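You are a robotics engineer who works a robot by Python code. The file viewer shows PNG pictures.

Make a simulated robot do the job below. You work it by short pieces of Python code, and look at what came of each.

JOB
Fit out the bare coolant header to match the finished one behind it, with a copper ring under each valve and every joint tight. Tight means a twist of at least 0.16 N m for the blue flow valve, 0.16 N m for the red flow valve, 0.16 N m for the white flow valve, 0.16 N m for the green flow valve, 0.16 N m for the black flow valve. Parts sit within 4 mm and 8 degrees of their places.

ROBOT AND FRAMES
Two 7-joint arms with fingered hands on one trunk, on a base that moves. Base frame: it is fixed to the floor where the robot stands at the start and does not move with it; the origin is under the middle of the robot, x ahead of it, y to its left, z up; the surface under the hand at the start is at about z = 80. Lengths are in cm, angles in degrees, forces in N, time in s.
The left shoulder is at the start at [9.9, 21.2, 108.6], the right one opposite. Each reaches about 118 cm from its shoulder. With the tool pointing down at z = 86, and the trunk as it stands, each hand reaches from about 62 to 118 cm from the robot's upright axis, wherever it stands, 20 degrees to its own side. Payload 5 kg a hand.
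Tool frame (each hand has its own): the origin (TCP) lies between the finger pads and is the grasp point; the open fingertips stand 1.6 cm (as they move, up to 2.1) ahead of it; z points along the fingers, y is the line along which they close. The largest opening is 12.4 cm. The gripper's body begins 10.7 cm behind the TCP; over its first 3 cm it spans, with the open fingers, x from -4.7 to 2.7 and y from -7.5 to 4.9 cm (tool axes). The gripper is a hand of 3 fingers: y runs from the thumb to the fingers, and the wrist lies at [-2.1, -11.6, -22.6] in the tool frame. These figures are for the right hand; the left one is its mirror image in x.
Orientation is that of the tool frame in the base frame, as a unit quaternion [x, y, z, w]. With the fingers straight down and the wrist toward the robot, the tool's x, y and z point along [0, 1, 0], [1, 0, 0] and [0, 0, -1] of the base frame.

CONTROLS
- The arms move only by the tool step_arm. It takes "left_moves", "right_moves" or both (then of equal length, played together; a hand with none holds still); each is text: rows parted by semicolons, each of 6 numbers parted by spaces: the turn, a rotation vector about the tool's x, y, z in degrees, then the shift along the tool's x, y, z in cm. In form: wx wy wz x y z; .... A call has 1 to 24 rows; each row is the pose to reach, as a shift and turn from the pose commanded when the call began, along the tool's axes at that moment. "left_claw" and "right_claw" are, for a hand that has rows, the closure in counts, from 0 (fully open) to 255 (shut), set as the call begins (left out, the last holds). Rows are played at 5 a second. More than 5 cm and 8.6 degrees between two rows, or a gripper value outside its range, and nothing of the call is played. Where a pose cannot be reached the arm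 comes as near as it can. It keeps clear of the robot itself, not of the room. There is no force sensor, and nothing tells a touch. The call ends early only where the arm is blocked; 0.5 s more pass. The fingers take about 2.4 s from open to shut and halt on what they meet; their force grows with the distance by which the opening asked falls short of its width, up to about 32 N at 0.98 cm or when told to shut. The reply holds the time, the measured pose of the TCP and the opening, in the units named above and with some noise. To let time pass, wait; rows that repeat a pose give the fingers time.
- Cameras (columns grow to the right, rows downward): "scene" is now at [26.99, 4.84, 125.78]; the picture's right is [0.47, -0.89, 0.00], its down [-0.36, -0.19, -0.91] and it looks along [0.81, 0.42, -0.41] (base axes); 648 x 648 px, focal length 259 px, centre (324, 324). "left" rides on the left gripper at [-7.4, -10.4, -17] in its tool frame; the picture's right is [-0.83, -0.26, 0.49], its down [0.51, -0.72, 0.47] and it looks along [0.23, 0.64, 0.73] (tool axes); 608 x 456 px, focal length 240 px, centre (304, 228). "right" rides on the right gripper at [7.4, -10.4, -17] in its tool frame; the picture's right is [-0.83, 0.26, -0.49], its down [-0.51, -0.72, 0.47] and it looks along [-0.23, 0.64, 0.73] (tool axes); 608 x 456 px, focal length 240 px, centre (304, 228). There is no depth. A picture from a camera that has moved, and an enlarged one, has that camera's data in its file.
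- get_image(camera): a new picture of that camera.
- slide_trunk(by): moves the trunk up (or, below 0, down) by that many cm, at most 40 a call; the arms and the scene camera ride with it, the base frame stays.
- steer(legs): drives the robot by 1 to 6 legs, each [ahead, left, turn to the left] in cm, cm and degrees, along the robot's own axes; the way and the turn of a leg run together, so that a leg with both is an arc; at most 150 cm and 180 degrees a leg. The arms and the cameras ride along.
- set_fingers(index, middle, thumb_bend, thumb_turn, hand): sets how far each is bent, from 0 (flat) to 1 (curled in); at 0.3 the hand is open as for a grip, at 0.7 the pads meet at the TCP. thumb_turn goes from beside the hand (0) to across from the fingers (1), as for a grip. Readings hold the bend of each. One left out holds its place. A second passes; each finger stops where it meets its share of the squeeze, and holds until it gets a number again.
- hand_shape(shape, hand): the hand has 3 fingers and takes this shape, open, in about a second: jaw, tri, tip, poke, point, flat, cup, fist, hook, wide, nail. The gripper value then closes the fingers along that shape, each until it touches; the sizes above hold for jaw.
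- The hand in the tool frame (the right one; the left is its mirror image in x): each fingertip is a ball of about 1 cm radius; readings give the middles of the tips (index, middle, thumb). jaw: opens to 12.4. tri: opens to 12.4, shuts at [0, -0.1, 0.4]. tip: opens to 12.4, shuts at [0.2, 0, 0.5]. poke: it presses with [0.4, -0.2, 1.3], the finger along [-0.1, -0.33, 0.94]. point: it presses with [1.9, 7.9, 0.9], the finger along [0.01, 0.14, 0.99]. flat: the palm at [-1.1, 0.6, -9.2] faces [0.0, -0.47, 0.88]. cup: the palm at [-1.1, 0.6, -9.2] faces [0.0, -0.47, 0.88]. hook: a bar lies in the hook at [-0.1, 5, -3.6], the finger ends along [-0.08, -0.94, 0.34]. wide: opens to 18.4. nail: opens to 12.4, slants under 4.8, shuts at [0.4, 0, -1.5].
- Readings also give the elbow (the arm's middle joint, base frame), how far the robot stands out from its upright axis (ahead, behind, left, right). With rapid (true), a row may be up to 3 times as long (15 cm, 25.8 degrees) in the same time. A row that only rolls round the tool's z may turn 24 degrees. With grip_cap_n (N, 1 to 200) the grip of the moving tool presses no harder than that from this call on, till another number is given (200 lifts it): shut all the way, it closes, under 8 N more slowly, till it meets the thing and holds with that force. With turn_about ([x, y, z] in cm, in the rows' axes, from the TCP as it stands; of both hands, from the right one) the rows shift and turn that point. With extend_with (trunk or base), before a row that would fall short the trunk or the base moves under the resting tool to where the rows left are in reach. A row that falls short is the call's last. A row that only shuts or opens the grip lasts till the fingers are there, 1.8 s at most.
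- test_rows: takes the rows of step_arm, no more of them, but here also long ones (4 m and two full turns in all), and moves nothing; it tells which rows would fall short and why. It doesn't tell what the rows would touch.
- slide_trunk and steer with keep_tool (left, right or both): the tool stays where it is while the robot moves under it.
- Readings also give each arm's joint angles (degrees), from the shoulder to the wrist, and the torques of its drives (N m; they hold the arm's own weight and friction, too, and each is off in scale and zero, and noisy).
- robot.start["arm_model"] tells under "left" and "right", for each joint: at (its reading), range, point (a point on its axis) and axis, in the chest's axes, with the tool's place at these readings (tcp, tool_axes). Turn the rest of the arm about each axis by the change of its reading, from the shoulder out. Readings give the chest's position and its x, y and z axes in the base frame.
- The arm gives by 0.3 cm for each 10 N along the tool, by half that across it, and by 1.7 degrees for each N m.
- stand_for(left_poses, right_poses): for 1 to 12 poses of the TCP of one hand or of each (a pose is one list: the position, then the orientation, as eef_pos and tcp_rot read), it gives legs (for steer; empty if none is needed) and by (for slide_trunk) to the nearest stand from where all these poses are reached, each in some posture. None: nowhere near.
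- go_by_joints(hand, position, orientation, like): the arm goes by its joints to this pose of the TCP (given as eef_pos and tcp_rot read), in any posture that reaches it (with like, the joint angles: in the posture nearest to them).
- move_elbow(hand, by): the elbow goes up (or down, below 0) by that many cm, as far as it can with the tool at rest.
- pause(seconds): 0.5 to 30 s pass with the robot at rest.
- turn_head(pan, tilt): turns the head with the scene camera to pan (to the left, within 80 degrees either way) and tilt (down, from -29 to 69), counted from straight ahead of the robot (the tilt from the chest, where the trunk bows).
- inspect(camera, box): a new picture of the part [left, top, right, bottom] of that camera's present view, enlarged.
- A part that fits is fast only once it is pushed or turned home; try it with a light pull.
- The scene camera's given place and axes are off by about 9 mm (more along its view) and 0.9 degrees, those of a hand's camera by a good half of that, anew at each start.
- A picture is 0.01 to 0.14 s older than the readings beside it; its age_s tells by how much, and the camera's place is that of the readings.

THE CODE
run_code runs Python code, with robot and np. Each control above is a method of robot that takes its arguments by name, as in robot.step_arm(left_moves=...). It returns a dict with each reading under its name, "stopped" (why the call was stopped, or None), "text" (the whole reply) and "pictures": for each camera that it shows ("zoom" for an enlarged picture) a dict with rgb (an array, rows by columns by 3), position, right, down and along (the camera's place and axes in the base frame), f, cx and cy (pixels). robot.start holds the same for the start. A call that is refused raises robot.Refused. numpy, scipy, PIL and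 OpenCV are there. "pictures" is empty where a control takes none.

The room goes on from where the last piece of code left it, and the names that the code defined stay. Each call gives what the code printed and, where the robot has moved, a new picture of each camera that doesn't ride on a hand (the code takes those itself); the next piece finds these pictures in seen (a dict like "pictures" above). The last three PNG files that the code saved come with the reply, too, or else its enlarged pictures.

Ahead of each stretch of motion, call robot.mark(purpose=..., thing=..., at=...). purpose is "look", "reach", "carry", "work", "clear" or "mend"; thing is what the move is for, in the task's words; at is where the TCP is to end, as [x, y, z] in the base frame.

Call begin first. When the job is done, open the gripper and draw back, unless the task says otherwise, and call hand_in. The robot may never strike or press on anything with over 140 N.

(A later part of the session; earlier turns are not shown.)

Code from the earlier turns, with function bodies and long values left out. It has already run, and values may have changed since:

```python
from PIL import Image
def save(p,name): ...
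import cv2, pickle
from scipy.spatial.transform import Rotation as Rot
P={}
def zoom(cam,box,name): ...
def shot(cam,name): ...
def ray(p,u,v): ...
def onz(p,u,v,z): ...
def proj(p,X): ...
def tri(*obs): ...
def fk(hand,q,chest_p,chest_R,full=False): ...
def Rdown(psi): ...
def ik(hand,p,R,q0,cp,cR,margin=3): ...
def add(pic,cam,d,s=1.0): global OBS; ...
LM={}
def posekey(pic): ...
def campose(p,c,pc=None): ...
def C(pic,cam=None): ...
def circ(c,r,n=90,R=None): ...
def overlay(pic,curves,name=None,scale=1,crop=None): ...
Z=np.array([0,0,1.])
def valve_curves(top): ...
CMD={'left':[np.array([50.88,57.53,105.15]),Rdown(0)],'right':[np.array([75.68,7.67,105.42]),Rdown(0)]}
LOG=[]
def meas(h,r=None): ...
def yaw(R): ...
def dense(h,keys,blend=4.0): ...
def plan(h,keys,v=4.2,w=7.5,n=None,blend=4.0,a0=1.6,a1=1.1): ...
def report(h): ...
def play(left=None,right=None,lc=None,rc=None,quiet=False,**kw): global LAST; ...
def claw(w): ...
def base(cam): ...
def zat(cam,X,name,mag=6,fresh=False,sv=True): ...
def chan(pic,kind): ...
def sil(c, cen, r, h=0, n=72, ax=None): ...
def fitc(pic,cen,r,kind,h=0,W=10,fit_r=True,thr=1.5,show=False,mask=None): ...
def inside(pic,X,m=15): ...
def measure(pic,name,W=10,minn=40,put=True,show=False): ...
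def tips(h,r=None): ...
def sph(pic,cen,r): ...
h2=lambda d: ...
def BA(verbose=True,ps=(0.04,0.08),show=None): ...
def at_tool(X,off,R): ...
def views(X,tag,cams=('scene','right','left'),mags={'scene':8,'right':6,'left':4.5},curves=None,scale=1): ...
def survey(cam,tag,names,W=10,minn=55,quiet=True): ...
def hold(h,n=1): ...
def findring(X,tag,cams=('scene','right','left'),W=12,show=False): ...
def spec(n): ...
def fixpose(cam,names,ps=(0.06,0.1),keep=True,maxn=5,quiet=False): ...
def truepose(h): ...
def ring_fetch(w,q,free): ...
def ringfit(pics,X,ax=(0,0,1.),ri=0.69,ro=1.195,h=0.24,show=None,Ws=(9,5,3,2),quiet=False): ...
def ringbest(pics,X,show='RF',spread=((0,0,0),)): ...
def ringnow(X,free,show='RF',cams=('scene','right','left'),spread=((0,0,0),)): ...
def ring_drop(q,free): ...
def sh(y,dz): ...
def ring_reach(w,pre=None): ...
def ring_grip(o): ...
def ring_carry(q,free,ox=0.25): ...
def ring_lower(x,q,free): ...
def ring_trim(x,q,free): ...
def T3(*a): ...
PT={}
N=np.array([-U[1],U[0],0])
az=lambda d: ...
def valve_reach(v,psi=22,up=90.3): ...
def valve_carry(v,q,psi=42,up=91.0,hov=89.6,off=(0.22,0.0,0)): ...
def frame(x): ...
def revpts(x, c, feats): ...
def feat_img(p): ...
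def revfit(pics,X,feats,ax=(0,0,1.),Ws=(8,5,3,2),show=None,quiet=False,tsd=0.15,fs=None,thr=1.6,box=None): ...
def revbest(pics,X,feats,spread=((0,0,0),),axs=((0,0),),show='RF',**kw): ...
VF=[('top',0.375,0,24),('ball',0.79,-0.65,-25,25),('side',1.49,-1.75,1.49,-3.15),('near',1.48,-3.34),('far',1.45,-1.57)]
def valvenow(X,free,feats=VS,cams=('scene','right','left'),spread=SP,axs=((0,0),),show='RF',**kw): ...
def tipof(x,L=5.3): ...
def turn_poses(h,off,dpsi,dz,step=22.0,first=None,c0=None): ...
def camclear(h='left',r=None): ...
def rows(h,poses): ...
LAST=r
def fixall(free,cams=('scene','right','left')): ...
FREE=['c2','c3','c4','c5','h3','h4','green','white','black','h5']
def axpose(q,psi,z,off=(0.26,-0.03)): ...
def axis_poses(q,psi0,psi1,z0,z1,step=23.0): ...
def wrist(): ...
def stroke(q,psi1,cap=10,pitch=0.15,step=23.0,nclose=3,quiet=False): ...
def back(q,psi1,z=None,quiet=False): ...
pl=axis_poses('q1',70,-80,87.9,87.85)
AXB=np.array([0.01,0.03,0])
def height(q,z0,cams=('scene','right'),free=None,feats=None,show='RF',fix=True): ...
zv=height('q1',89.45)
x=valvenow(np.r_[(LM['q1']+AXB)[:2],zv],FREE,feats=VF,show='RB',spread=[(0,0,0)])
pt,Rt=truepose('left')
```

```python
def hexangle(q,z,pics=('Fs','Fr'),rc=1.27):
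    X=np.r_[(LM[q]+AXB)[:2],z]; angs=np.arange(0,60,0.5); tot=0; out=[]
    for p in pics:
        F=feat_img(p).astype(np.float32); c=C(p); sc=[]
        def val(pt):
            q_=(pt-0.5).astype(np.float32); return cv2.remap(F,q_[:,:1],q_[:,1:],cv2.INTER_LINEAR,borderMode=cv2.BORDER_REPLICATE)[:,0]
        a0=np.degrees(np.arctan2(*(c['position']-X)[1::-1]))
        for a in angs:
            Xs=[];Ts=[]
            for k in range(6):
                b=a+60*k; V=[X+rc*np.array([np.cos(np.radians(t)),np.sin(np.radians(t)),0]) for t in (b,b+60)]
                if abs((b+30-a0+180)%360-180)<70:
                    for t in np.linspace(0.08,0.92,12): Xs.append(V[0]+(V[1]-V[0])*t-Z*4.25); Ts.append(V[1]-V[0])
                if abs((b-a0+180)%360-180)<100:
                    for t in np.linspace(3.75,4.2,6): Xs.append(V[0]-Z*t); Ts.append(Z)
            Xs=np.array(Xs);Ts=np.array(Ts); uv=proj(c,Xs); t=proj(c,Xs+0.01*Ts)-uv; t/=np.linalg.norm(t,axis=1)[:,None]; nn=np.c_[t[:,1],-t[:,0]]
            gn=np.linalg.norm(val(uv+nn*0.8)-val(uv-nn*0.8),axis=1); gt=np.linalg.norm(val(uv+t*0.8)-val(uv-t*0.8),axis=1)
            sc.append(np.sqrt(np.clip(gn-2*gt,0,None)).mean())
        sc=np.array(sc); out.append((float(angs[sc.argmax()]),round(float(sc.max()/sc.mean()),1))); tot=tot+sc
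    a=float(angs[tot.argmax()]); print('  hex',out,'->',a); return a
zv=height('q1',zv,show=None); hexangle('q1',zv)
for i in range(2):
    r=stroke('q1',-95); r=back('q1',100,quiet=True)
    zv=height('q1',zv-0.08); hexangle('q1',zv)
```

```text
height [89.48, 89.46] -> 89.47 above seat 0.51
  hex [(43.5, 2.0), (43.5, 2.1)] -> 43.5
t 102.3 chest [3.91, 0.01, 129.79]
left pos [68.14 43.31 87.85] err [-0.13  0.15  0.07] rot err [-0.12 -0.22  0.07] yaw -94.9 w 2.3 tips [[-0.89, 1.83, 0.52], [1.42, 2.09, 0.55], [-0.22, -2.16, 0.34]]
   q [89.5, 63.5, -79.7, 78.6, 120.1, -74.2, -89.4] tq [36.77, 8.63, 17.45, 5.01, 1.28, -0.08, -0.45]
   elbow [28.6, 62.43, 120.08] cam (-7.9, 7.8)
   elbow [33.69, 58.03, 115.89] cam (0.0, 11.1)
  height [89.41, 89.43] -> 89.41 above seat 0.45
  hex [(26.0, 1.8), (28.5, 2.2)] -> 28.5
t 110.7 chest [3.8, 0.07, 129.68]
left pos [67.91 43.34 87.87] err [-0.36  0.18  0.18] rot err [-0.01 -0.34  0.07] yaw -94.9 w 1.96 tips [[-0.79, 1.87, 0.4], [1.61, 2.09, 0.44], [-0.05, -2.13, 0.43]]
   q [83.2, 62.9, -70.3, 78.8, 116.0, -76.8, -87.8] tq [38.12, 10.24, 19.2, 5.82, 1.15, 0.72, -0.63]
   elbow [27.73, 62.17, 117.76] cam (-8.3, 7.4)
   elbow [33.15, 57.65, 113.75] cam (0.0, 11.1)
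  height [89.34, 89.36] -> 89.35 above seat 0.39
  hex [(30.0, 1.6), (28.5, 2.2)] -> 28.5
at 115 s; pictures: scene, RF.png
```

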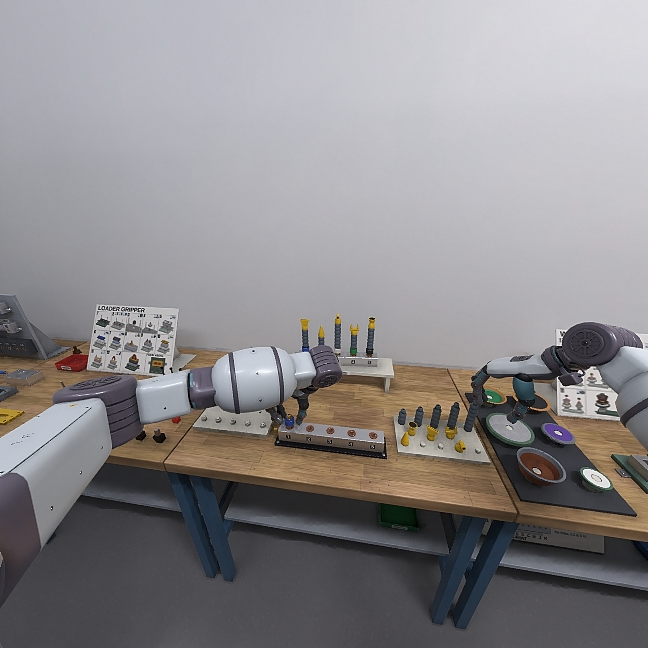

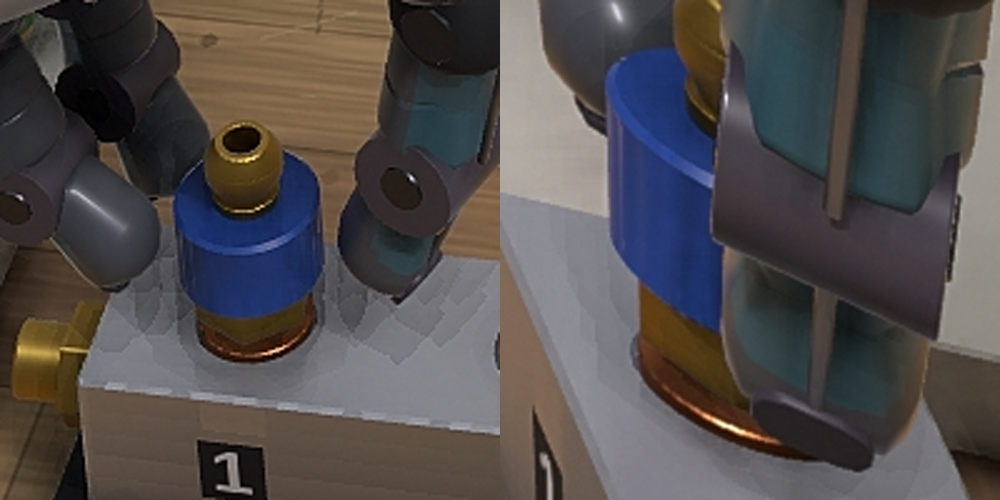

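```python
def cycle(q,zv,hi=100,lo=-90,cap=10,show='RF'):
    stroke(q,lo,cap=cap,pitch=0.125,quiet=True); e=meas('left')[0]-CMD['left'][0]; print('   err',e,'w',LAST['left_grip_width'],'wrist',wrist(),LAST['stopped'])
    back(q,hi,quiet=True)
    z=height(q,zv-0.06,show=show); a=hexangle(q,z); print('   t',LAST['t']); return z,a
for i in range(5):
    zv,ah=cycle('q1',zv)
    if zv<89.04 or LAST['stopped']: break
```

```text
elbow [26.99, 62.7, 117.21] cam (-8.2, 7.5)
   err [-0.27  0.24  0.  ] w 2.32 wrist [ 0.95  0.99 -0.53] None
   elbow [32.95, 57.43, 113.59] cam (0.0, 11.1)
  height [89.28, 89.3] -> 89.28 above seat 0.32
  hex [(21.0, 1.6), (24.0, 2.2)] -> 23.5
   t 123.0
   elbow [27.03, 62.54, 117.19] cam (-8.2, 7.5)
   err [-0.37  0.17 -0.02] w 2.23 wrist [ 0.66  1.42 -0.8 ] None
   elbow [33.16, 57.24, 113.38] cam (0.0, 11.1)
  height [89.2, 89.22] -> 89.21 above seat 0.25
  hex [(27.0, 1.6), (26.5, 2.3)] -> 27.0
   t 131.3
   elbow [26.94, 62.54, 117.45] cam (-8.1, 7.6)
   err [-0.39  0.14  0.02] w 2.29 wrist [ 0.5   1.3  -0.74] None
   elbow [33.31, 57.48, 113.44] cam (0.0, 11.1)
  height [89.15, 89.17] -> 89.16 above seat 0.20
  hex [(22.0, 1.7), (26.0, 2.1)] -> 24.0
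   t 139.6
   elbow [27.16, 62.74, 117.88] cam (-8.1, 7.6)
   err [-0.35  0.15  0.18] w 2.31 wrist [ 0.59  0.82 -0.49] None
   elbow [33.03, 57.14, 113.31] cam (0.0, 11.1)
  height [89.07, 89.09] -> 89.08 above seat 0.12
  hex [(26.0, 1.7), (23.0, 1.8)] -> 23.5
   t 147.7
   elbow [27.29, 62.77, 117.45] cam (-8.1, 7.6)
   err [-0.07  0.11  0.03] w 2.14 wrist [ 0.41  0.49 -0.68] None
   elbow [33.32, 57.28, 113.3] cam (0.0, 11.1)
  height [89.07, 89.06] -> 89.07 above seat 0.11
  hex [(53.5, 1.6), (20.5, 1.5)] -> 55.0
   t 155.8
at 156 s; pictures: scene, RF.png
```

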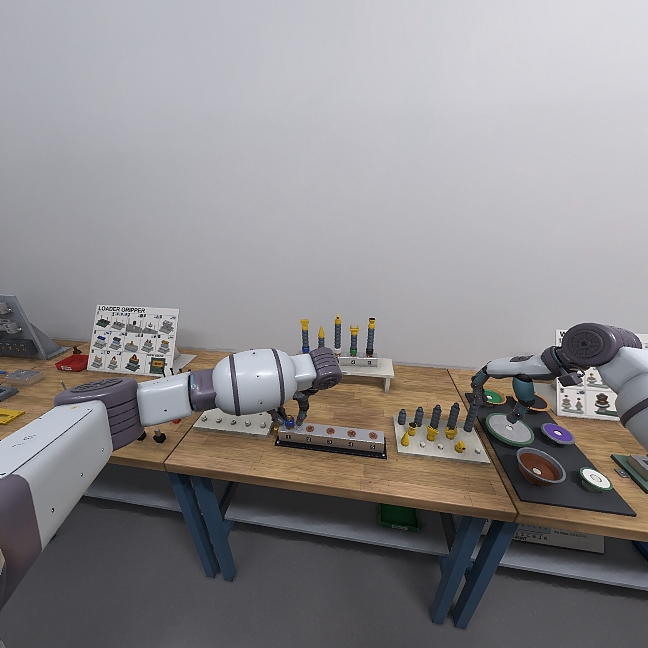

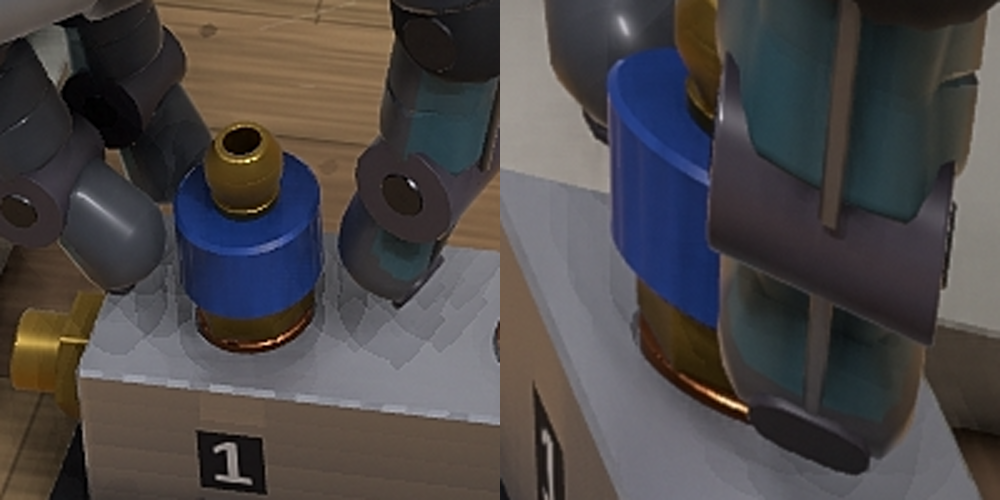

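```python
Up=np.array([np.cos(np.radians(-66.77)),np.sin(np.radians(-66.77)),0])
CAPF=[('side',1.49,-1.75,1.49,-3.15),('near',1.48,-3.34),('near',1.45,-1.57)]
for k,name in ((1,'red'),(3,'green')):
    X=np.r_[(PT['cone'][0]+Up*6.4*(k-1))[:2],97.2]
    pp=['pa1' if k==1 else 'pa2','pl0','pr1']
    xx=revbest(pp,X,CAPF,spread=[(0,0,d) for d in (-0.4,-0.2,0,0.2,0.4)],tsd=0.003,Ws=(5,3,2),show='PV'); print(name,xx[2]-90.91)
zat('scene',LM['q3']-N*2.2-Z*2,'Ls',sv=False); zat('right',LM['q3']-N*2.2-Z*2,'Lr',sv=False)
Image.fromarray(np.hstack([P['Ls']['rgb'][96:552],P['Lr']['rgb']])).save('LL.png')
overlay('Fs',[circ(np.r_[(LM['q1']+AXB)[:2],89.07-4.25],1.27),circ(LM['q1']+Z*0.25,1.195)],name='HX',scale=5,crop=[254,274,394,414])
```

```text
fit [99.67 48.76 97.36] tilt [-3.4  -2.16] n [66, 58, 61] med 0.40 score 140
red 6.4529124675426175
  fit [104.72  37.09  97.36] tilt [-3.57 -0.05] n [64, 62, 59] med 0.41 score 138
green 6.453101894824684
at 156 s; pictures: PV.png, LL.png, HX.png
```

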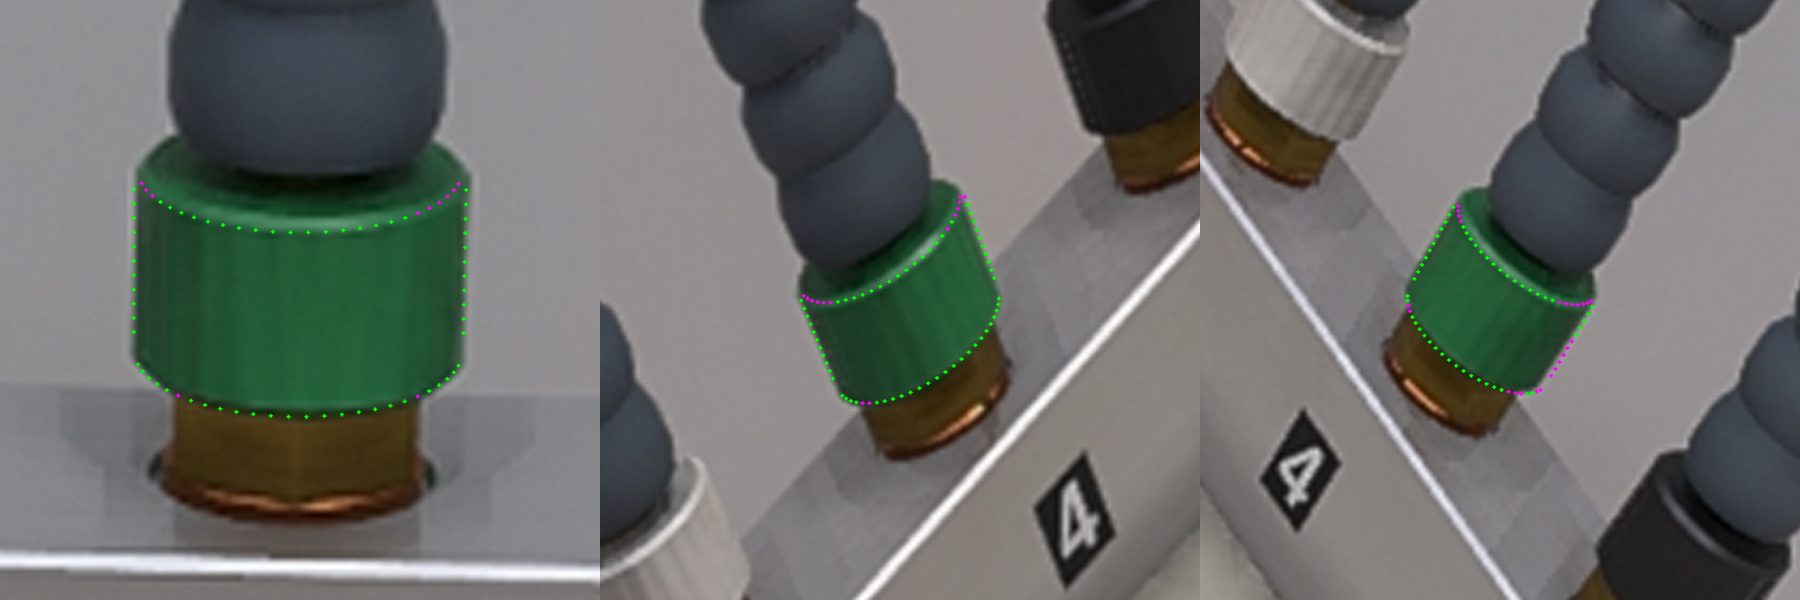

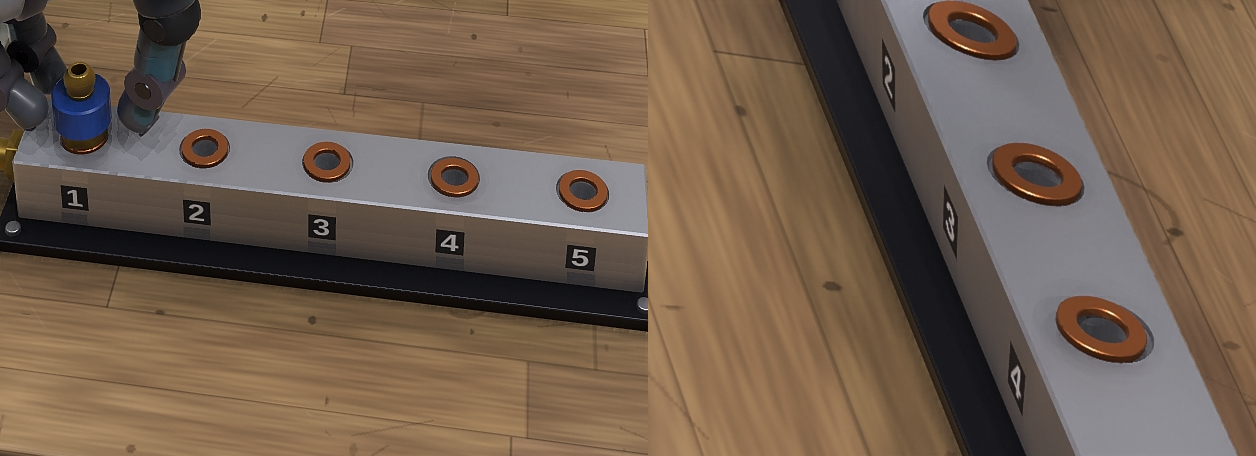

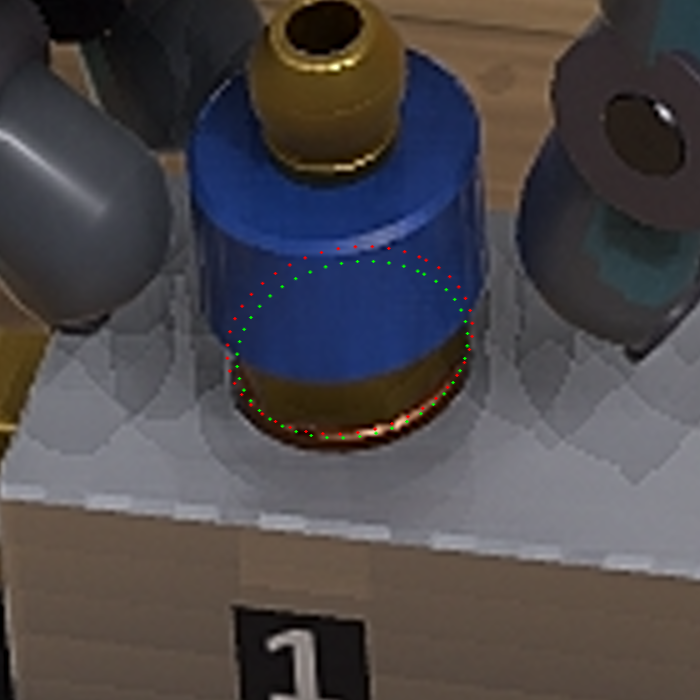

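```python
for s_,r_ in (((196.5,213+96),(888.5-648,75.5)),((321.5,227.5+96),(950-648,220)),((449.5,242.5+96),(1017-648,378))):
    X,e=T3(('Ls',)+s_,('Lr',)+r_); print(X,e,'valve over label',89.07-X[2], (X-LM['q3'])@N)
```

```text
[68.53 36.45 82.57] [0.01, 0.01] valve over label 6.503318144596989 -2.249565988459853
[70.66 30.41 82.62] [0.02, 0.02] valve over label 6.448419670040053 -2.2673615896360415
[72.82 24.37 82.59] [0.01, 0.01] valve over label 6.476764498817715 -2.245206003797028
at 156 s; pictures: none, as the robot has not moved
```

```python
def hexnow(q,z,show='HX',cams=('scene','right','left')):
    X=np.r_[(LM[q]+AXB)[:2],z]
    if 'left' in cams:
        xx=valvenow(X,FREE,feats=VF,spread=[(0,0,0),(0.15,0,0),(-0.15,0,0),(0,.15,0),(0,-.15,0)],show=None)
    ims=[]
    for p in ('Fs','Fr','Fl'):
        u,v=proj(C(p),X-Z*3.9).astype(int); hw=60 if p!='Fl' else 90; im=np.pad(P[p]['rgb'],((100,100),(100,100),(0,0)))[v+100-hw:v+100+hw,u+100-hw:u+100+hw]
        im=(255*(im/255.)**0.6).astype(np.uint8); ims.append(cv2.resize(im,(500,500),interpolation=cv2.INTER_CUBIC))
    Image.fromarray(np.hstack(ims)).save(show+'.png')
    return hexangle(q,z-0.06,pics=('Fs','Fr','Fl'))
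a0=hexnow('q1',89.07,show='HX0')
robot.mark(purpose='work',thing='blue flow valve',at=[float(v) for v in axpose('q1',30,CMD['left'][0][2])[0]])
r=stroke('q1',30,cap=22,pitch=0.03,step=8,nclose=4)
TQ1=[LAST['left_joint torques']]
for i in range(2):
    LAST=robot.pause(seconds=0.5); TQ1.append(LAST['left_joint torques'])
report('left'); LOADED=dict(LAST); print(np.array(TQ1))
r=play(hold('left'),lc=claw(3.5)); TQ0=[LAST['left_joint torques']]
LAST=robot.pause(seconds=0.5); TQ0.append(LAST['left_joint torques']); print(np.array(TQ0))
a1=hexnow('q1',89.06,show='HX1'); zv=height('q1',89.06,show=None)
cp=np.array(LAST['chest position']); cR=np.array(LAST['chest axes']).T
t_,TR,pts,axs=fk('left',LAST['left_joint angles'],cp,cR,True); Xc=np.r_[LM['q1'][:2],86.7]
J=np.array([np.r_[np.cross(a,(Xc-p)/100),a] for p,a in zip(pts,axs)]); sd=np.array([1.2,1.2,0.8,0.6,0.12,0.12,0.08])
dq=np.mean(TQ1,0)-np.mean(TQ0,0); A=J/sd[:,None]; w_=np.linalg.lstsq(np.r_[A,np.diag([0.1,0.1,0.1,8,8,0.5])],np.r_[dq/sd,np.zeros(6)],rcond=None)[0]
print('dq',dq,'wrench',w_,'sd Mz',np.sqrt(np.linalg.inv(A.T@A+np.diag([0.1,0.1,0.1,8,8,0.5])**2)[5,5]))
```

```text
fix left [-0.09  0.03 -0.07 -0.07  0.02 -0.05] ['c2', 'green', 'white', 'black'] max res 1.3
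  fit [68.55 43.22 89.06] tilt [0.25 0.08] n [100, 42, 50] med 0.29 score 155
  hex [(40.5, 1.3), (20.0, 1.6), (57.5, 1.5)] -> 35.0
t 159.8 chest [4.15, -0.02, 129.53]
left pos [69.22 42.22 87.31] err [ 0.41 -0.67 -0.05] rot err [-0.11 -0.2  -0.51] yaw 29.5 w 1.56 tips [[-0.82, 0.89, 0.29], [1.6, 2.01, 0.53], [-0.86, -1.31, 0.17]]
   q [80.7, 69.5, -75.8, 111.2, 36.8, -69.9, 81.6] tq [28.38, 25.35, 17.47, 2.31, -2.02, -3.29, -0.96]
   elbow [23.19, 64.72, 119.15] cam (0.0, 11.1)
left pos [69.21 42.22 87.31] err [ 0.4  -0.67 -0.05] rot err [-0.27 -0.24 -0.67] yaw 29.3 w 1.56 tips [[-0.82, 0.89, 0.29], [1.6, 2.01, 0.53], [-0.86, -1.31, 0.17]]
   q [80.7, 69.6, -75.8, 111.2, 36.9, -69.8, 81.5] tq [29.25, 25.21, 16.55, 1.99, -1.9, -3.57, -1.03]
[[28.38 25.35 17.47  2.31 -2.02 -3.29 -0.96]
 [29.38 25.82 16.95  2.23 -2.01 -3.42 -1.04]
 [29.25 25.21 16.55  1.99 -1.9  -3.57 -1.03]]
t 162.5 chest [4.02, 0.11, 129.61]
left pos [68.66 42.86 87.44] err [-0.15 -0.03  0.08] rot err [-0.26  0.02 -0.1 ] yaw 29.9 w 3.63 tips [[-0.83, 2.64, 0.58], [1.49, 2.72, 0.49], [0.15, -2.84, 0.31]]
   q [80.7, 70.0, -75.8, 111.1, 37.2, -70.1, 81.5] tq [30.4, 14.62, 19.05, 5.82, -1.47, -0.14, -0.39]
[[30.4  14.62 19.05  5.82 -1.47 -0.14 -0.39]
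 [30.57 14.53 17.38  6.35 -1.51 -0.05 -0.3 ]]
  fix left [-0.07  0.17 -0.12  0.09  0.11  0.06] ['c2', 'c3'] max res 0.3
  fit [68.54 43.2  89.07] tilt [-0.13 -0.35] n [28, 92, 52] med 0.29 score 141
  hex [(49.0, 1.5), (51.0, 1.6), (53.5, 1.9)] -> 52.0
  height [89.21, 89.07] -> 89.07 above seat 0.11
dq [-1.48 10.88 -1.23 -3.91 -0.49 -3.33 -0.67] wrench [-8.83 10.64  3.4  -0.03  0.01 -0.02] sd Mz 0.10828156352825641
at 163 s; pictures: scene, HX0.png, HX1.png
```

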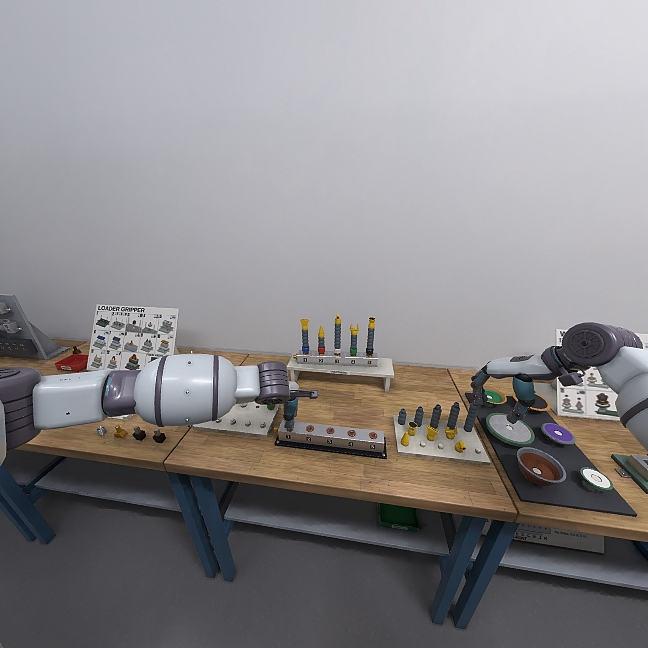

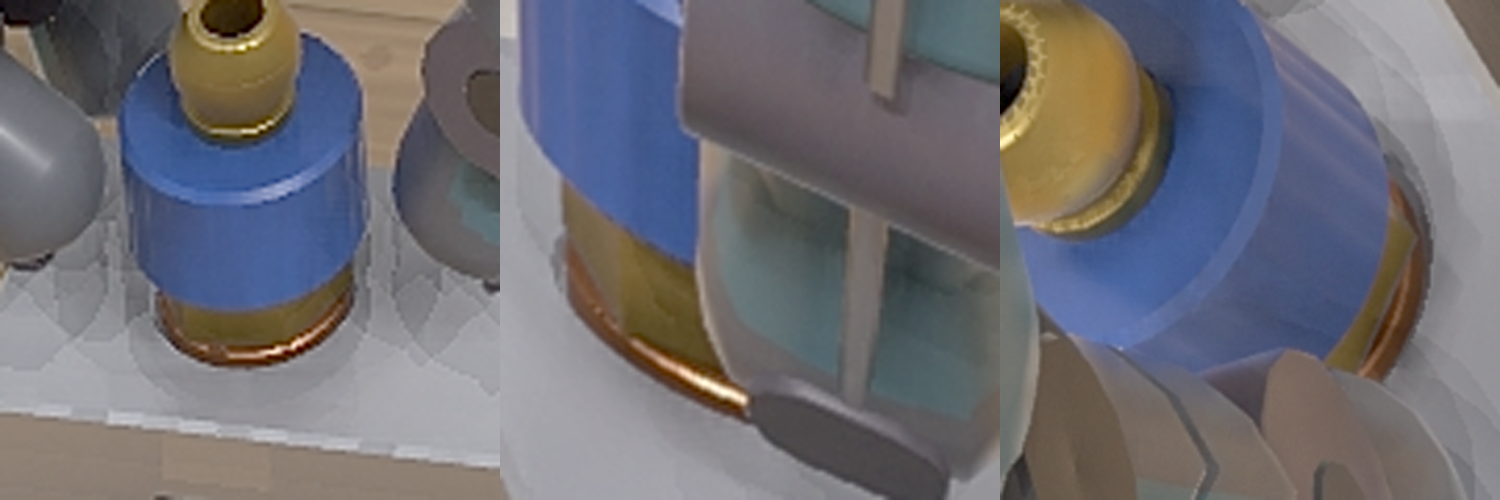

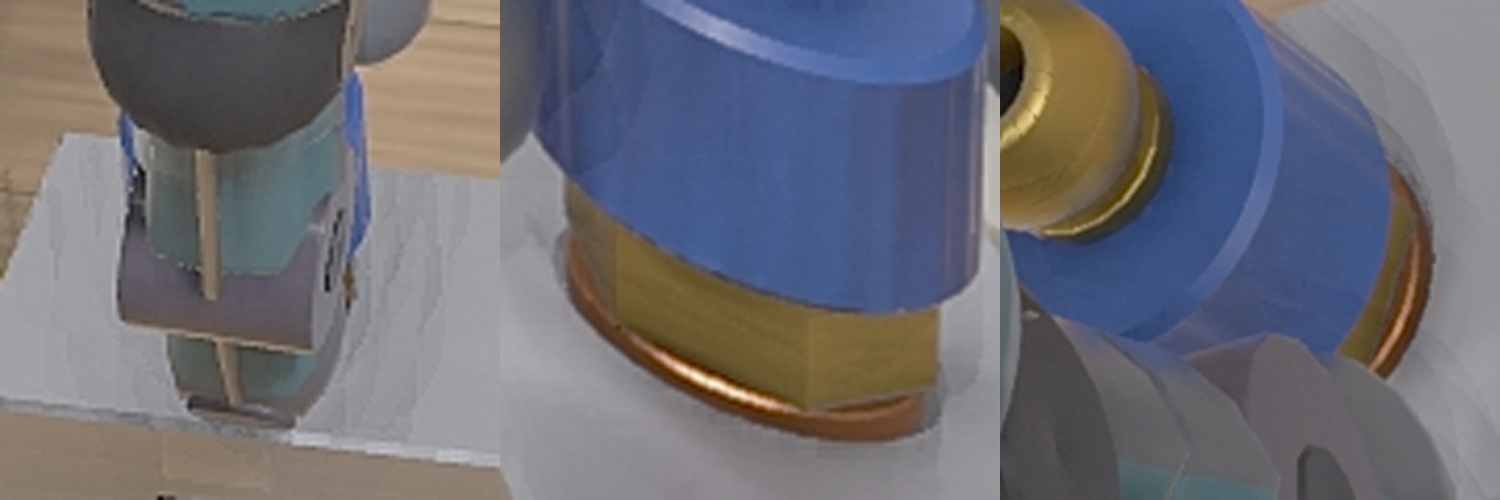

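```python
def jac(r,Xc,h='left'):
    cp=np.array(r['chest position']); cR=np.array(r['chest axes']).T
    t_,TR,pts,axs=fk(h,r[h+'_joint angles'],cp,cR,True); p,R=meas(h,r)
    Xc=np.array(Xc)+(t_-p)
    return np.array([np.r_[np.cross(a,(Xc-p_)/100),a] for p_,a in zip(pts,axs)])
ends=[(c,r) for c,r in LOG if abs(yaw(c['left'][1])+90)<1]
for c,r in ends: print(r['t'],r['left_joint torques'],r['left_joint angles'],np.array(r['left_eef_pos'])-c['left'][0],r['left_fingertips'])
ref=np.mean([r['left_joint torques'] for c,r in ends[:-1]],0)
def wrench(J,dq,sd=np.array([1.0,1.0,0.7,0.5,0.1,0.1,0.06])):
    A=J/sd[:,None]; Pm=np.diag([0.1,0.1,0.1,8,8,0.5]); w_=np.linalg.lstsq(np.r_[A,Pm],np.r_[dq/sd,np.zeros(6)],rcond=None)[0]
    return w_,np.sqrt(np.linalg.inv(A.T@A+Pm**2)[5,5])
for c,r in ends:
    J=jac(r,np.r_[LM['q1'][:2],r['left_eef_pos'][2]-0.65]); print(wrench(J,np.array(r['left_joint torques'])-ref))
print(J)
```

```text
118.9 [37.3, 12.54, 18.19, 5.13, 0.95, 0.99, -0.53] [80.5, 63.6, -67.1, 80.3, 114.8, -74.5, -83.2] [-0.27  0.24  0.  ] [[-0.81, 1.78, 0.41], [1.54, 2.21, 0.51], [-0.11, -1.99, 0.25]]
127.0 [39.77, 12.72, 21.3, 6.06, 0.66, 1.42, -0.8] [80.2, 63.6, -66.8, 80.3, 114.7, -74.5, -83.3] [-0.37  0.17 -0.02] [[-0.82, 1.75, 0.37], [1.46, 2.24, 0.55], [-0.07, -2.12, 0.3]]
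135.4 [38.85, 11.68, 19.91, 5.59, 0.5, 1.3, -0.74] [80.4, 63.7, -67.0, 80.5, 114.6, -74.1, -83.3] [-0.39  0.14  0.02] [[-0.82, 1.69, 0.38], [1.56, 2.22, 0.34], [-0.14, -2.19, 0.31]]
143.5 [38.51, 12.45, 18.78, 5.31, 0.59, 0.82, -0.49] [82.1, 64.0, -68.9, 80.7, 115.3, -73.8, -83.5] [-0.35  0.15  0.18] [[-0.93, 1.88, 0.37], [1.58, 2.04, 0.48], [-0.18, -2.25, 0.29]]
151.6 [37.43, 12.98, 18.16, 3.47, 0.41, 0.49, -0.68] [81.8, 63.8, -68.7, 80.3, 115.5, -74.0, -83.4] [-0.07  0.11  0.03] [[-0.95, 1.82, 0.55], [1.41, 2.01, 0.44], [0.04, -2.25, 0.33]]
(array([-1.05, -0.76, -1.1 , -0.1 , -0.01,  0.11]), np.float64(0.09263579737071702))
(array([ 1.4 ,  0.27,  1.75,  0.04, -0.02, -0.13]), np.float64(0.09238771504489783))
(array([ 0.95,  0.07, -0.35,  0.04,  0.01, -0.08]), np.float64(0.09195869473437357))
(array([-1.3 ,  0.44, -0.29,  0.02,  0.02,  0.1 ]), np.float64(0.09167936115795218))
(array([-1.79,  2.  , -0.76, -0.12,  0.04, -0.11]), np.float64(0.0922461279142742))
[[ 0.42  0.    0.63  0.   -1.    0.  ]
 [-0.19  0.75  0.11  0.51  0.    0.86]
 [ 0.33 -0.02  0.48 -0.38 -0.9   0.23]
 [-0.14 -0.46  0.1  -0.2  -0.16 -0.97]
 [-0.04 -0.22  0.12 -0.95  0.25  0.15]
 [ 0.25 -0.04 -0.   -0.11 -0.79  0.6 ]
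 [-0.05 -0.01  0.01  0.    0.6   0.8 ]]
at 163 s; pictures: none, as the robot has not moved
```

```python
print(LOADED['left_bend'],LAST['left_bend'])
pt,Rt=truepose('left'); o=Rt.T@(np.r_[(LM['q1']+AXB)[:2],89.07]-pt); print('valve in tool',o)
c,Rc=CMD['left']; XO=-0.15
c0=(c+Rc@np.array([o[0]-XO,o[1]+0.02,0]),Rc)
REF=np.mean(TQ0,0); REFY=30
def gravdiff(): return 0
pl=[c0]*4+turn_poses('left',(XO,0),-24,0,step=7,c0=c0)
r=play(pl,lc=255,grip_cap_n=24); print(LAST['left_bend'])
TQ1=[LAST['left_joint torques']]; LOADED=dict(LAST)
```

```text
[0.71, 0.63, 0.66, 0.99] [0.59, 0.59, 0.58, 1.0]
valve in tool [ 0.15  0.05 -1.74]
t 165.4 chest [3.91, 0.06, 129.59]
left pos [68.55 43.19 87.27] err [-0.23 -0.01 -0.09] rot err [-0.09  0.08  0.49] yaw 6.5 w 1.97 tips [[-0.67, 1.83, 0.51], [1.55, 1.38, 0.38], [-0.63, -2.27, 0.3]]
   q [81.9, 74.2, -78.1, 109.3, 45.2, -51.5, 56.6] tq [31.06, 12.82, 20.75, 5.97, -1.71, 1.02, -0.43]
[0.64, 0.69, 0.61, 0.99]
at 165 s; pictures: scene
```

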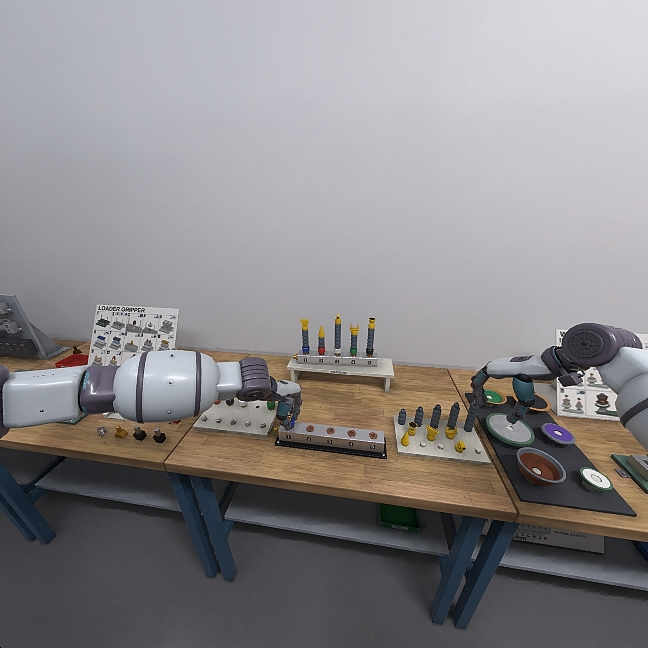

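```python
a2=hexnow('q1',89.06,show='HX2'); pt,Rt=truepose('left'); print('valve in tool',Rt.T@(np.r_[(LM['q1']+AXB)[:2],89.07]-pt))
J=jac(LAST,np.r_[LM['q1'][:2],86.7]); print(J)
for c,r in LOG[-40:]:
    if abs(r['left_grip_width']-3.2)<0.6: print(round(yaw(c['left'][1])),r['left_joint torques'],r['left_joint angles'][4:])
```

```text
fix left [-0.08  0.13 -0.12  0.04  0.12  0.14] ['c2', 'c3', 'c5'] max res 0.4
  fit [68.53 43.2  89.07] tilt [-0.2  -0.45] n [57, 78, 52] med 0.25 score 154
  hex [(46.0, 1.4), (46.0, 1.6), (54.5, 2.2)] -> 46.0
valve in tool [-0.16  0.1  -1.93]
[[ 0.42  0.    0.63  0.   -1.    0.  ]
 [-0.19  0.76  0.11  0.51  0.    0.86]
 [ 0.38 -0.01  0.55 -0.23 -0.96  0.14]
 [-0.2  -0.57  0.1  -0.33 -0.06 -0.94]
 [-0.13 -0.15 -0.06 -0.79  0.57  0.24]
 [ 0.14 -0.2   0.08 -0.6  -0.62 -0.5 ]
 [ 0.02 -0.04  0.01 -0.6  -0.07  0.8 ]]
-25 [32.6, 17.32, 14.25, -3.13, -0.69, 0.62, -0.38] [92.3, -22.2, 27.0]
-25 [17.04, 41.01, 18.05, 7.31, 0.07, 0.45, -0.35] [88.6, -76.1, -30.8]
-25 [35.66, 13.86, 16.38, 7.28, -0.6, 0.82, -0.38] [59.2, -85.0, 16.1]
-25 [16.92, 41.32, 16.54, 7.29, 0.15, 0.27, -0.31] [87.0, -81.8, -37.0]
-25 [38.64, 9.04, 15.07, 7.84, -0.8, 0.79, -0.35] [54.0, -88.0, 19.8]
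70 [32.73, 5.76, 17.95, 2.97, -1.65, -0.68, -0.34] [51.2, -115.1, 108.5]
110 [40.75, 9.39, 15.83, 5.02, -1.14, -1.34, -0.4] [55.5, -115.3, 146.7]
100 [38.57, 9.49, 17.36, 6.56, -1.69, -1.07, -0.32] [50.0, -112.6, 138.0]
100 [39.63, 10.52, 16.62, 6.21, -1.47, -1.17, -0.34] [46.4, -115.0, 135.5]
100 [39.59, 9.95, 17.39, 5.97, -1.32, -1.03, -0.33] [46.1, -115.0, 135.8]
100 [38.41, 11.72, 16.26, 7.01, -1.37, -1.16, -0.3] [46.1, -115.2, 135.2]
100 [37.63, 11.23, 17.87, 5.55, -1.54, -1.17, -0.45] [46.1, -115.0, 135.6]
100 [39.0, 11.08, 17.21, 6.61, -1.6, -1.19, -0.28] [46.2, -114.9, 135.6]
100 [40.01, 10.75, 17.54, 6.92, -1.56, -1.0, -0.32] [45.5, -114.9, 135.5]
30 [30.4, 14.62, 19.05, 5.82, -1.47, -0.14, -0.39] [37.2, -70.1, 81.5]
at 165 s; pictures: HX2.png
```

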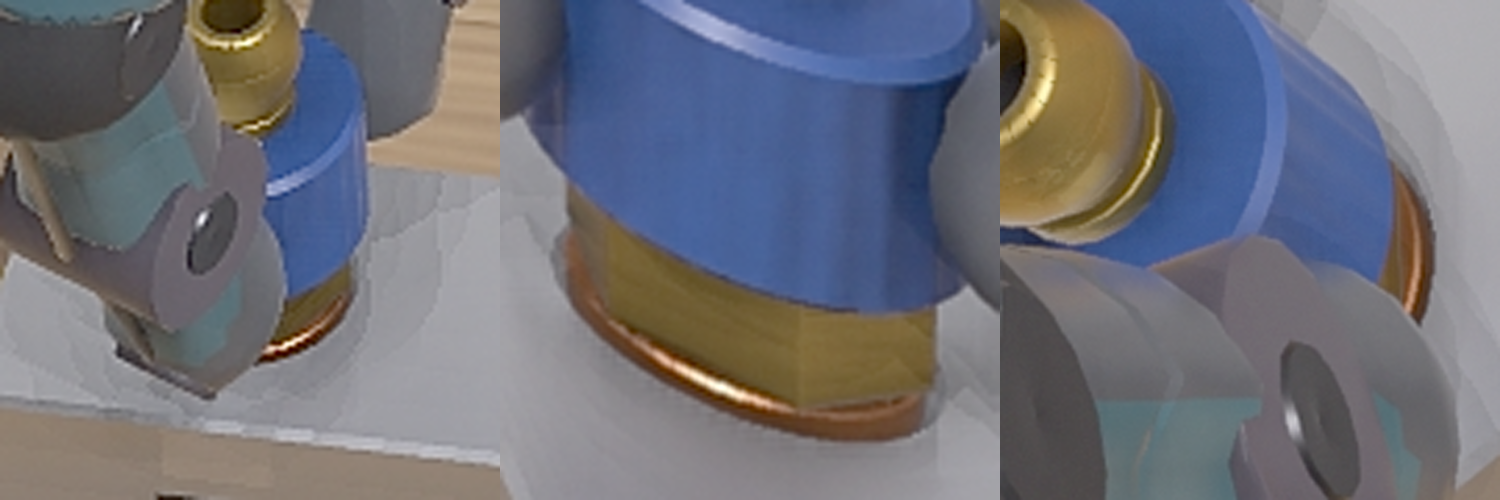

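```python
for i in range(2):
    LAST=robot.pause(seconds=0.5); TQ1.append(LAST['left_joint torques'])
report('left'); LOADED=dict(LAST); print(np.array(TQ1))
r=play(hold('left'),lc=claw(3.6)); TQ0=[LAST['left_joint torques']]
for i in range(2):
    LAST=robot.pause(seconds=0.5); TQ0.append(LAST['left_joint torques'])
print(np.array(TQ0))
dq=np.mean(TQ1,0)-np.mean(TQ0,0); print(dq,wrench(jac(LOADED,np.r_[LM['q1'][:2],86.7]),dq,sd=np.array([1.0,1.0,0.7,0.5,0.1,0.1,0.05])))
a3=hexnow('q1',89.06,show='HX3')
```

```text
left pos [68.54 43.15 87.3 ] err [-0.24 -0.05 -0.06] rot err [-0.09  0.08  0.65] yaw 6.6 w 1.93 tips [[-1.06, 1.79, 0.52], [1.57, 1.43, 0.44], [-0.38, -2.25, 0.29]]
   q [81.9, 74.2, -78.1, 109.4, 45.2, -51.5, 56.7] tq [31.25, 14.15, 20.05, 4.98, -1.86, 1.33, -0.41]
[[31.06 12.82 20.75  5.97 -1.71  1.02 -0.43]
 [31.91 12.81 20.57  5.96 -1.54  1.01 -0.65]
 [31.25 14.15 20.05  4.98 -1.86  1.33 -0.41]]
t 167.7 chest [3.92, 0.06, 129.59]
left pos [68.82 43.01 87.5 ] err [ 0.04 -0.19  0.14] rot err [-0.16 -0.01  0.08] yaw 6.1 w 3.63 tips [[-0.93, 2.76, 0.5], [1.6, 2.81, 0.45], [-0.08, -3.06, 0.43]]
   q [81.9, 74.3, -78.0, 109.3, 45.5, -51.1, 56.1] tq [28.6, 15.38, 18.76, 5.33, -1.09, 0.36, -0.32]
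[[28.6  15.38 18.76  5.33 -1.09  0.36 -0.32]
 [27.98 15.29 18.05  5.16 -1.32  0.25 -0.37]
 [30.19 14.53 17.4   6.02 -1.1   0.32 -0.14]]
[ 2.48 -1.81  2.39  0.13 -0.53  0.81 -0.22] (array([ 3.05, -0.45,  1.85,  0.02,  0.02, -0.39]), np.float64(0.08659917739807221))
  fix left [-0.04  0.21 -0.02  0.09  0.04  0.02] ['c2', 'c3', 'c5'] max res 0.4
  fit [68.53 43.2  89.07] tilt [-0.07 -0.27] n [73, 103, 68] med 0.30 score 201
  hex [(44.0, 1.4), (45.5, 1.7), (0.0, 1.7)] -> 45.5
at 169 s; pictures: scene, HX3.png
```

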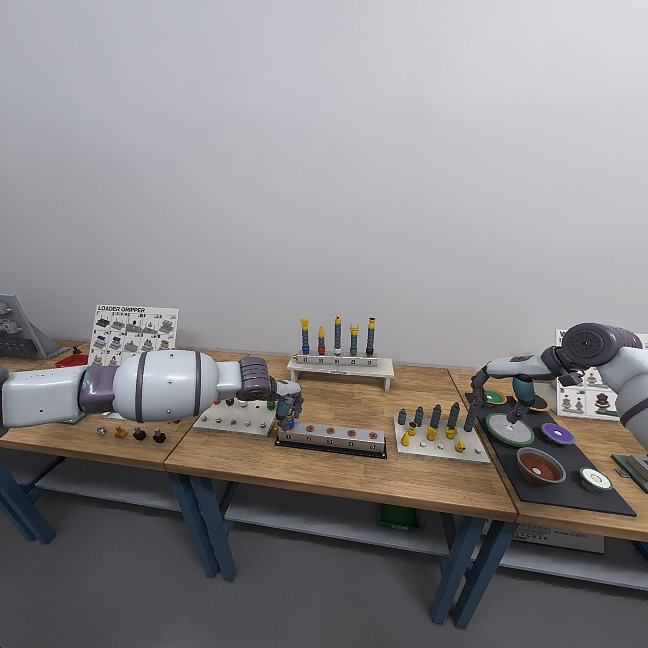

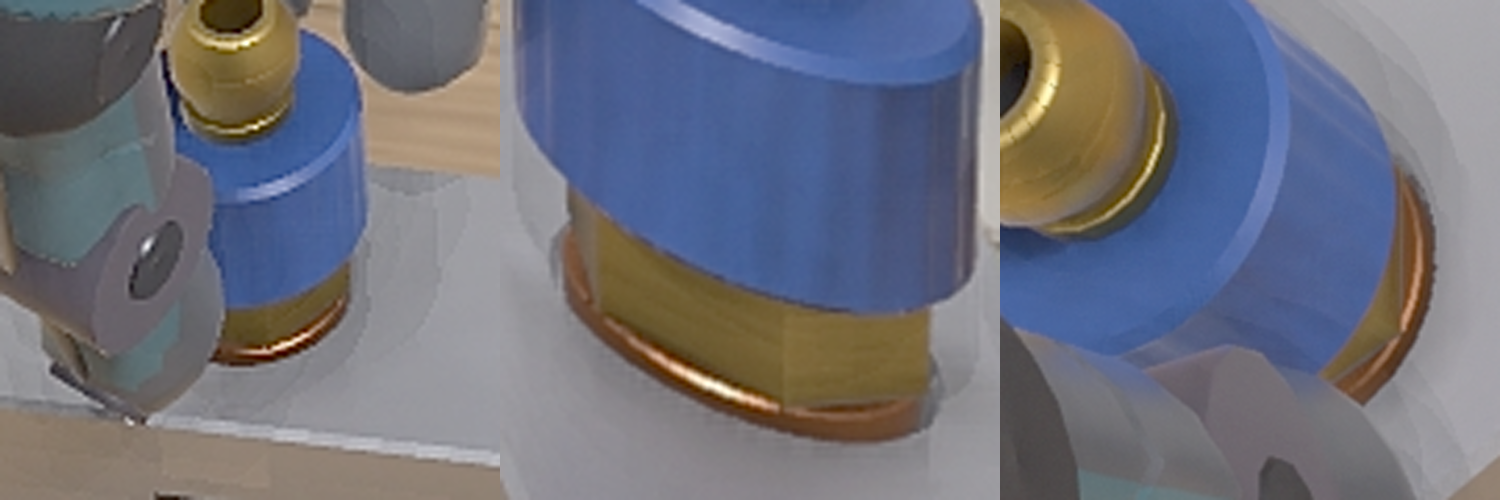

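```python
rV1=[r for c,r in LOG if abs(r['t']-75.2)<0.05][0]; p,R=meas('left',rV1); p=np.array([73.04,60.68,84.28])
X,e=T3(('V1s',295,333),('V1r',195,62)); print('thumb pin',R.T@(X-p),e,rV1['left_fingertips'])
X2,e=T3(('V1s',424,229),('V1r',425,166)); print('index pin',R.T@(X2-p),e)
Rm=Rot.align_vectors([R[:,0]],[Z])[0].as_matrix()
overlay('V1r',[circ(X,1.05,R=Rm),circ(X+R[:,0]*2.2,1.05,R=Rm),circ(X2,0.85,R=Rm),circ(X2+R[:,0]*2.0,0.85,R=Rm)],scale=2)
overlay('V1s',[circ(X,1.05,R=Rm),circ(X+R[:,0]*2.2,1.05,R=Rm),circ(X2,0.85,R=Rm),circ(X2+R[:,0]*2.0,0.85,R=Rm)],scale=2,crop=[150,150,500,450])
```

```text
thumb pin [-1.37 -4.32 -1.94] [0.02, 0.02] [[-0.93, 2.87, 0.45], [1.53, 3.01, 0.45], [-0.03, -3.04, 0.28]]
index pin [-2.2   3.89 -1.1 ] [0.0, 0.0]
at 169 s; pictures: V1r_o.png, V1s_o.png
```

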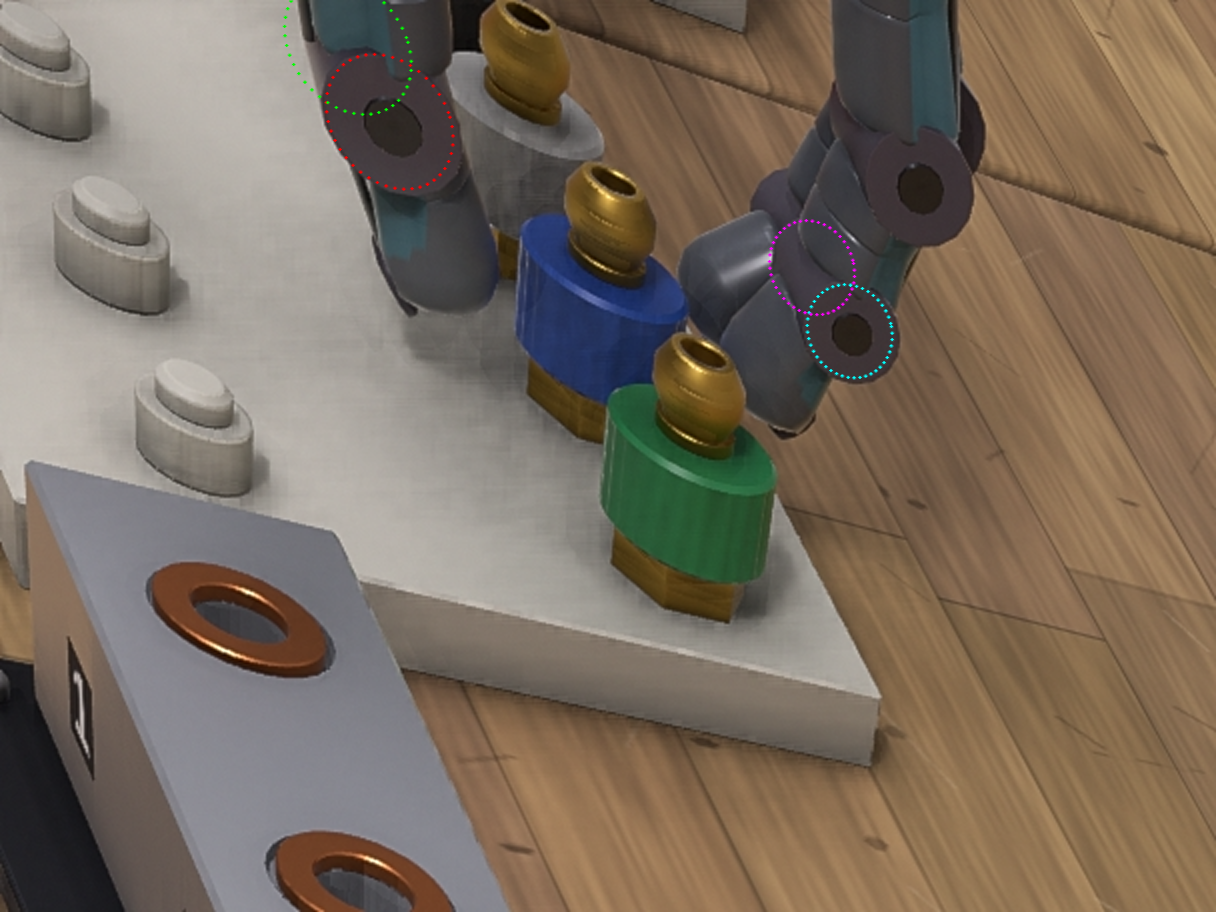

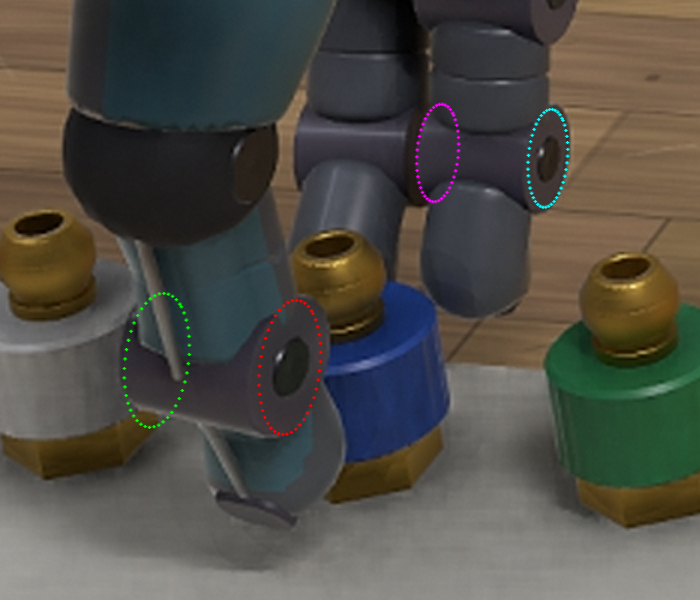

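```python
LM['b1']=np.r_[(LM['q1']+AXB)[:2],89.07]
VOFF=np.array([0.3,0.08,-1.55])
def valve_reach(v,psi=22,up=91.8):
    Rv=Rdown(psi); g=at_tool(LM[v],VOFF,Rv); c=CMD['left'][0].copy(); Rc=CMD['left'][1]
    robot.mark(purpose='reach',thing=v+' flow valve',at=[float(x) for x in g])
    pl=plan('left',[(np.r_[c[:2],up+0.6],Rc,1.8),(np.r_[g[:2],up-0.8],Rv,3.5),(g,Rv)],v=4.4,a0=1.3,a1=0.8)
    t=robot.test_rows(left_moves=rows('left',pl))['text']; assert 'every row is in reach' in t,t
    play(pl,lc=claw(4.0))
    fixpose('left',[v]+[k for k in ('green','white','black','red') if k!=v and k not in USED]+['b1','c2','c3']); pt,Rt=truepose('left')
    pics=[zat('left',LM[v]-Z*2.2,'Fl',mag=4.5,sv=False)]
    # the valve's own outline fixes it in the tool frame
    xx=revbest(pics,LM[v],VF,spread=[(0,0,0),(.2,0,0),(-.2,0,0),(0,.2,0),(0,-.2,0)],tsd=0.002,show='RF')
    o=ray(C('Fl'),*proj(C('Fl'),xx[:3]-Z*2)); X=o[0]+o[1]*(LM[v][2]-2-o[0][2])/o[1][2]+Z*2
    o=Rt.T@(X-pt); print('valve top in tool',o,'by landmark',Rt.T@(LM[v]-pt)); return o
USED=['blue']
o=valve_reach('red')
```

```text
t 171.9 chest [3.9, 0.13, 129.96]
left pos [67.9  74.99 84.06] err [-0.04 -0.16 -0.13] rot err [-0.06 -0.1  -0.14] yaw 21.9 w 3.89 tips [[-0.89, 2.92, 0.52], [1.57, 2.95, 0.47], [0.04, -3.13, 0.31]]
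   q [76.5, 80.4, -75.9, 78.9, 67.6, -34.7, 33.7] tq [26.17, 24.17, 18.2, 1.41, -0.89, 0.76, -0.3]
  fix left [-0.04  0.16 -0.01  0.09  0.04 -0.05] ['green', 'white', 'black'] max res 0.6
  fit [67.93 75.48 85.72] tilt [ 0.5  -0.01] n [63] med 0.30 score 51
valve top in tool [ 0.25  0.17 -1.67] by landmark [ 0.25  0.15 -1.67]
at 172 s; pictures: scene, RF.png
```

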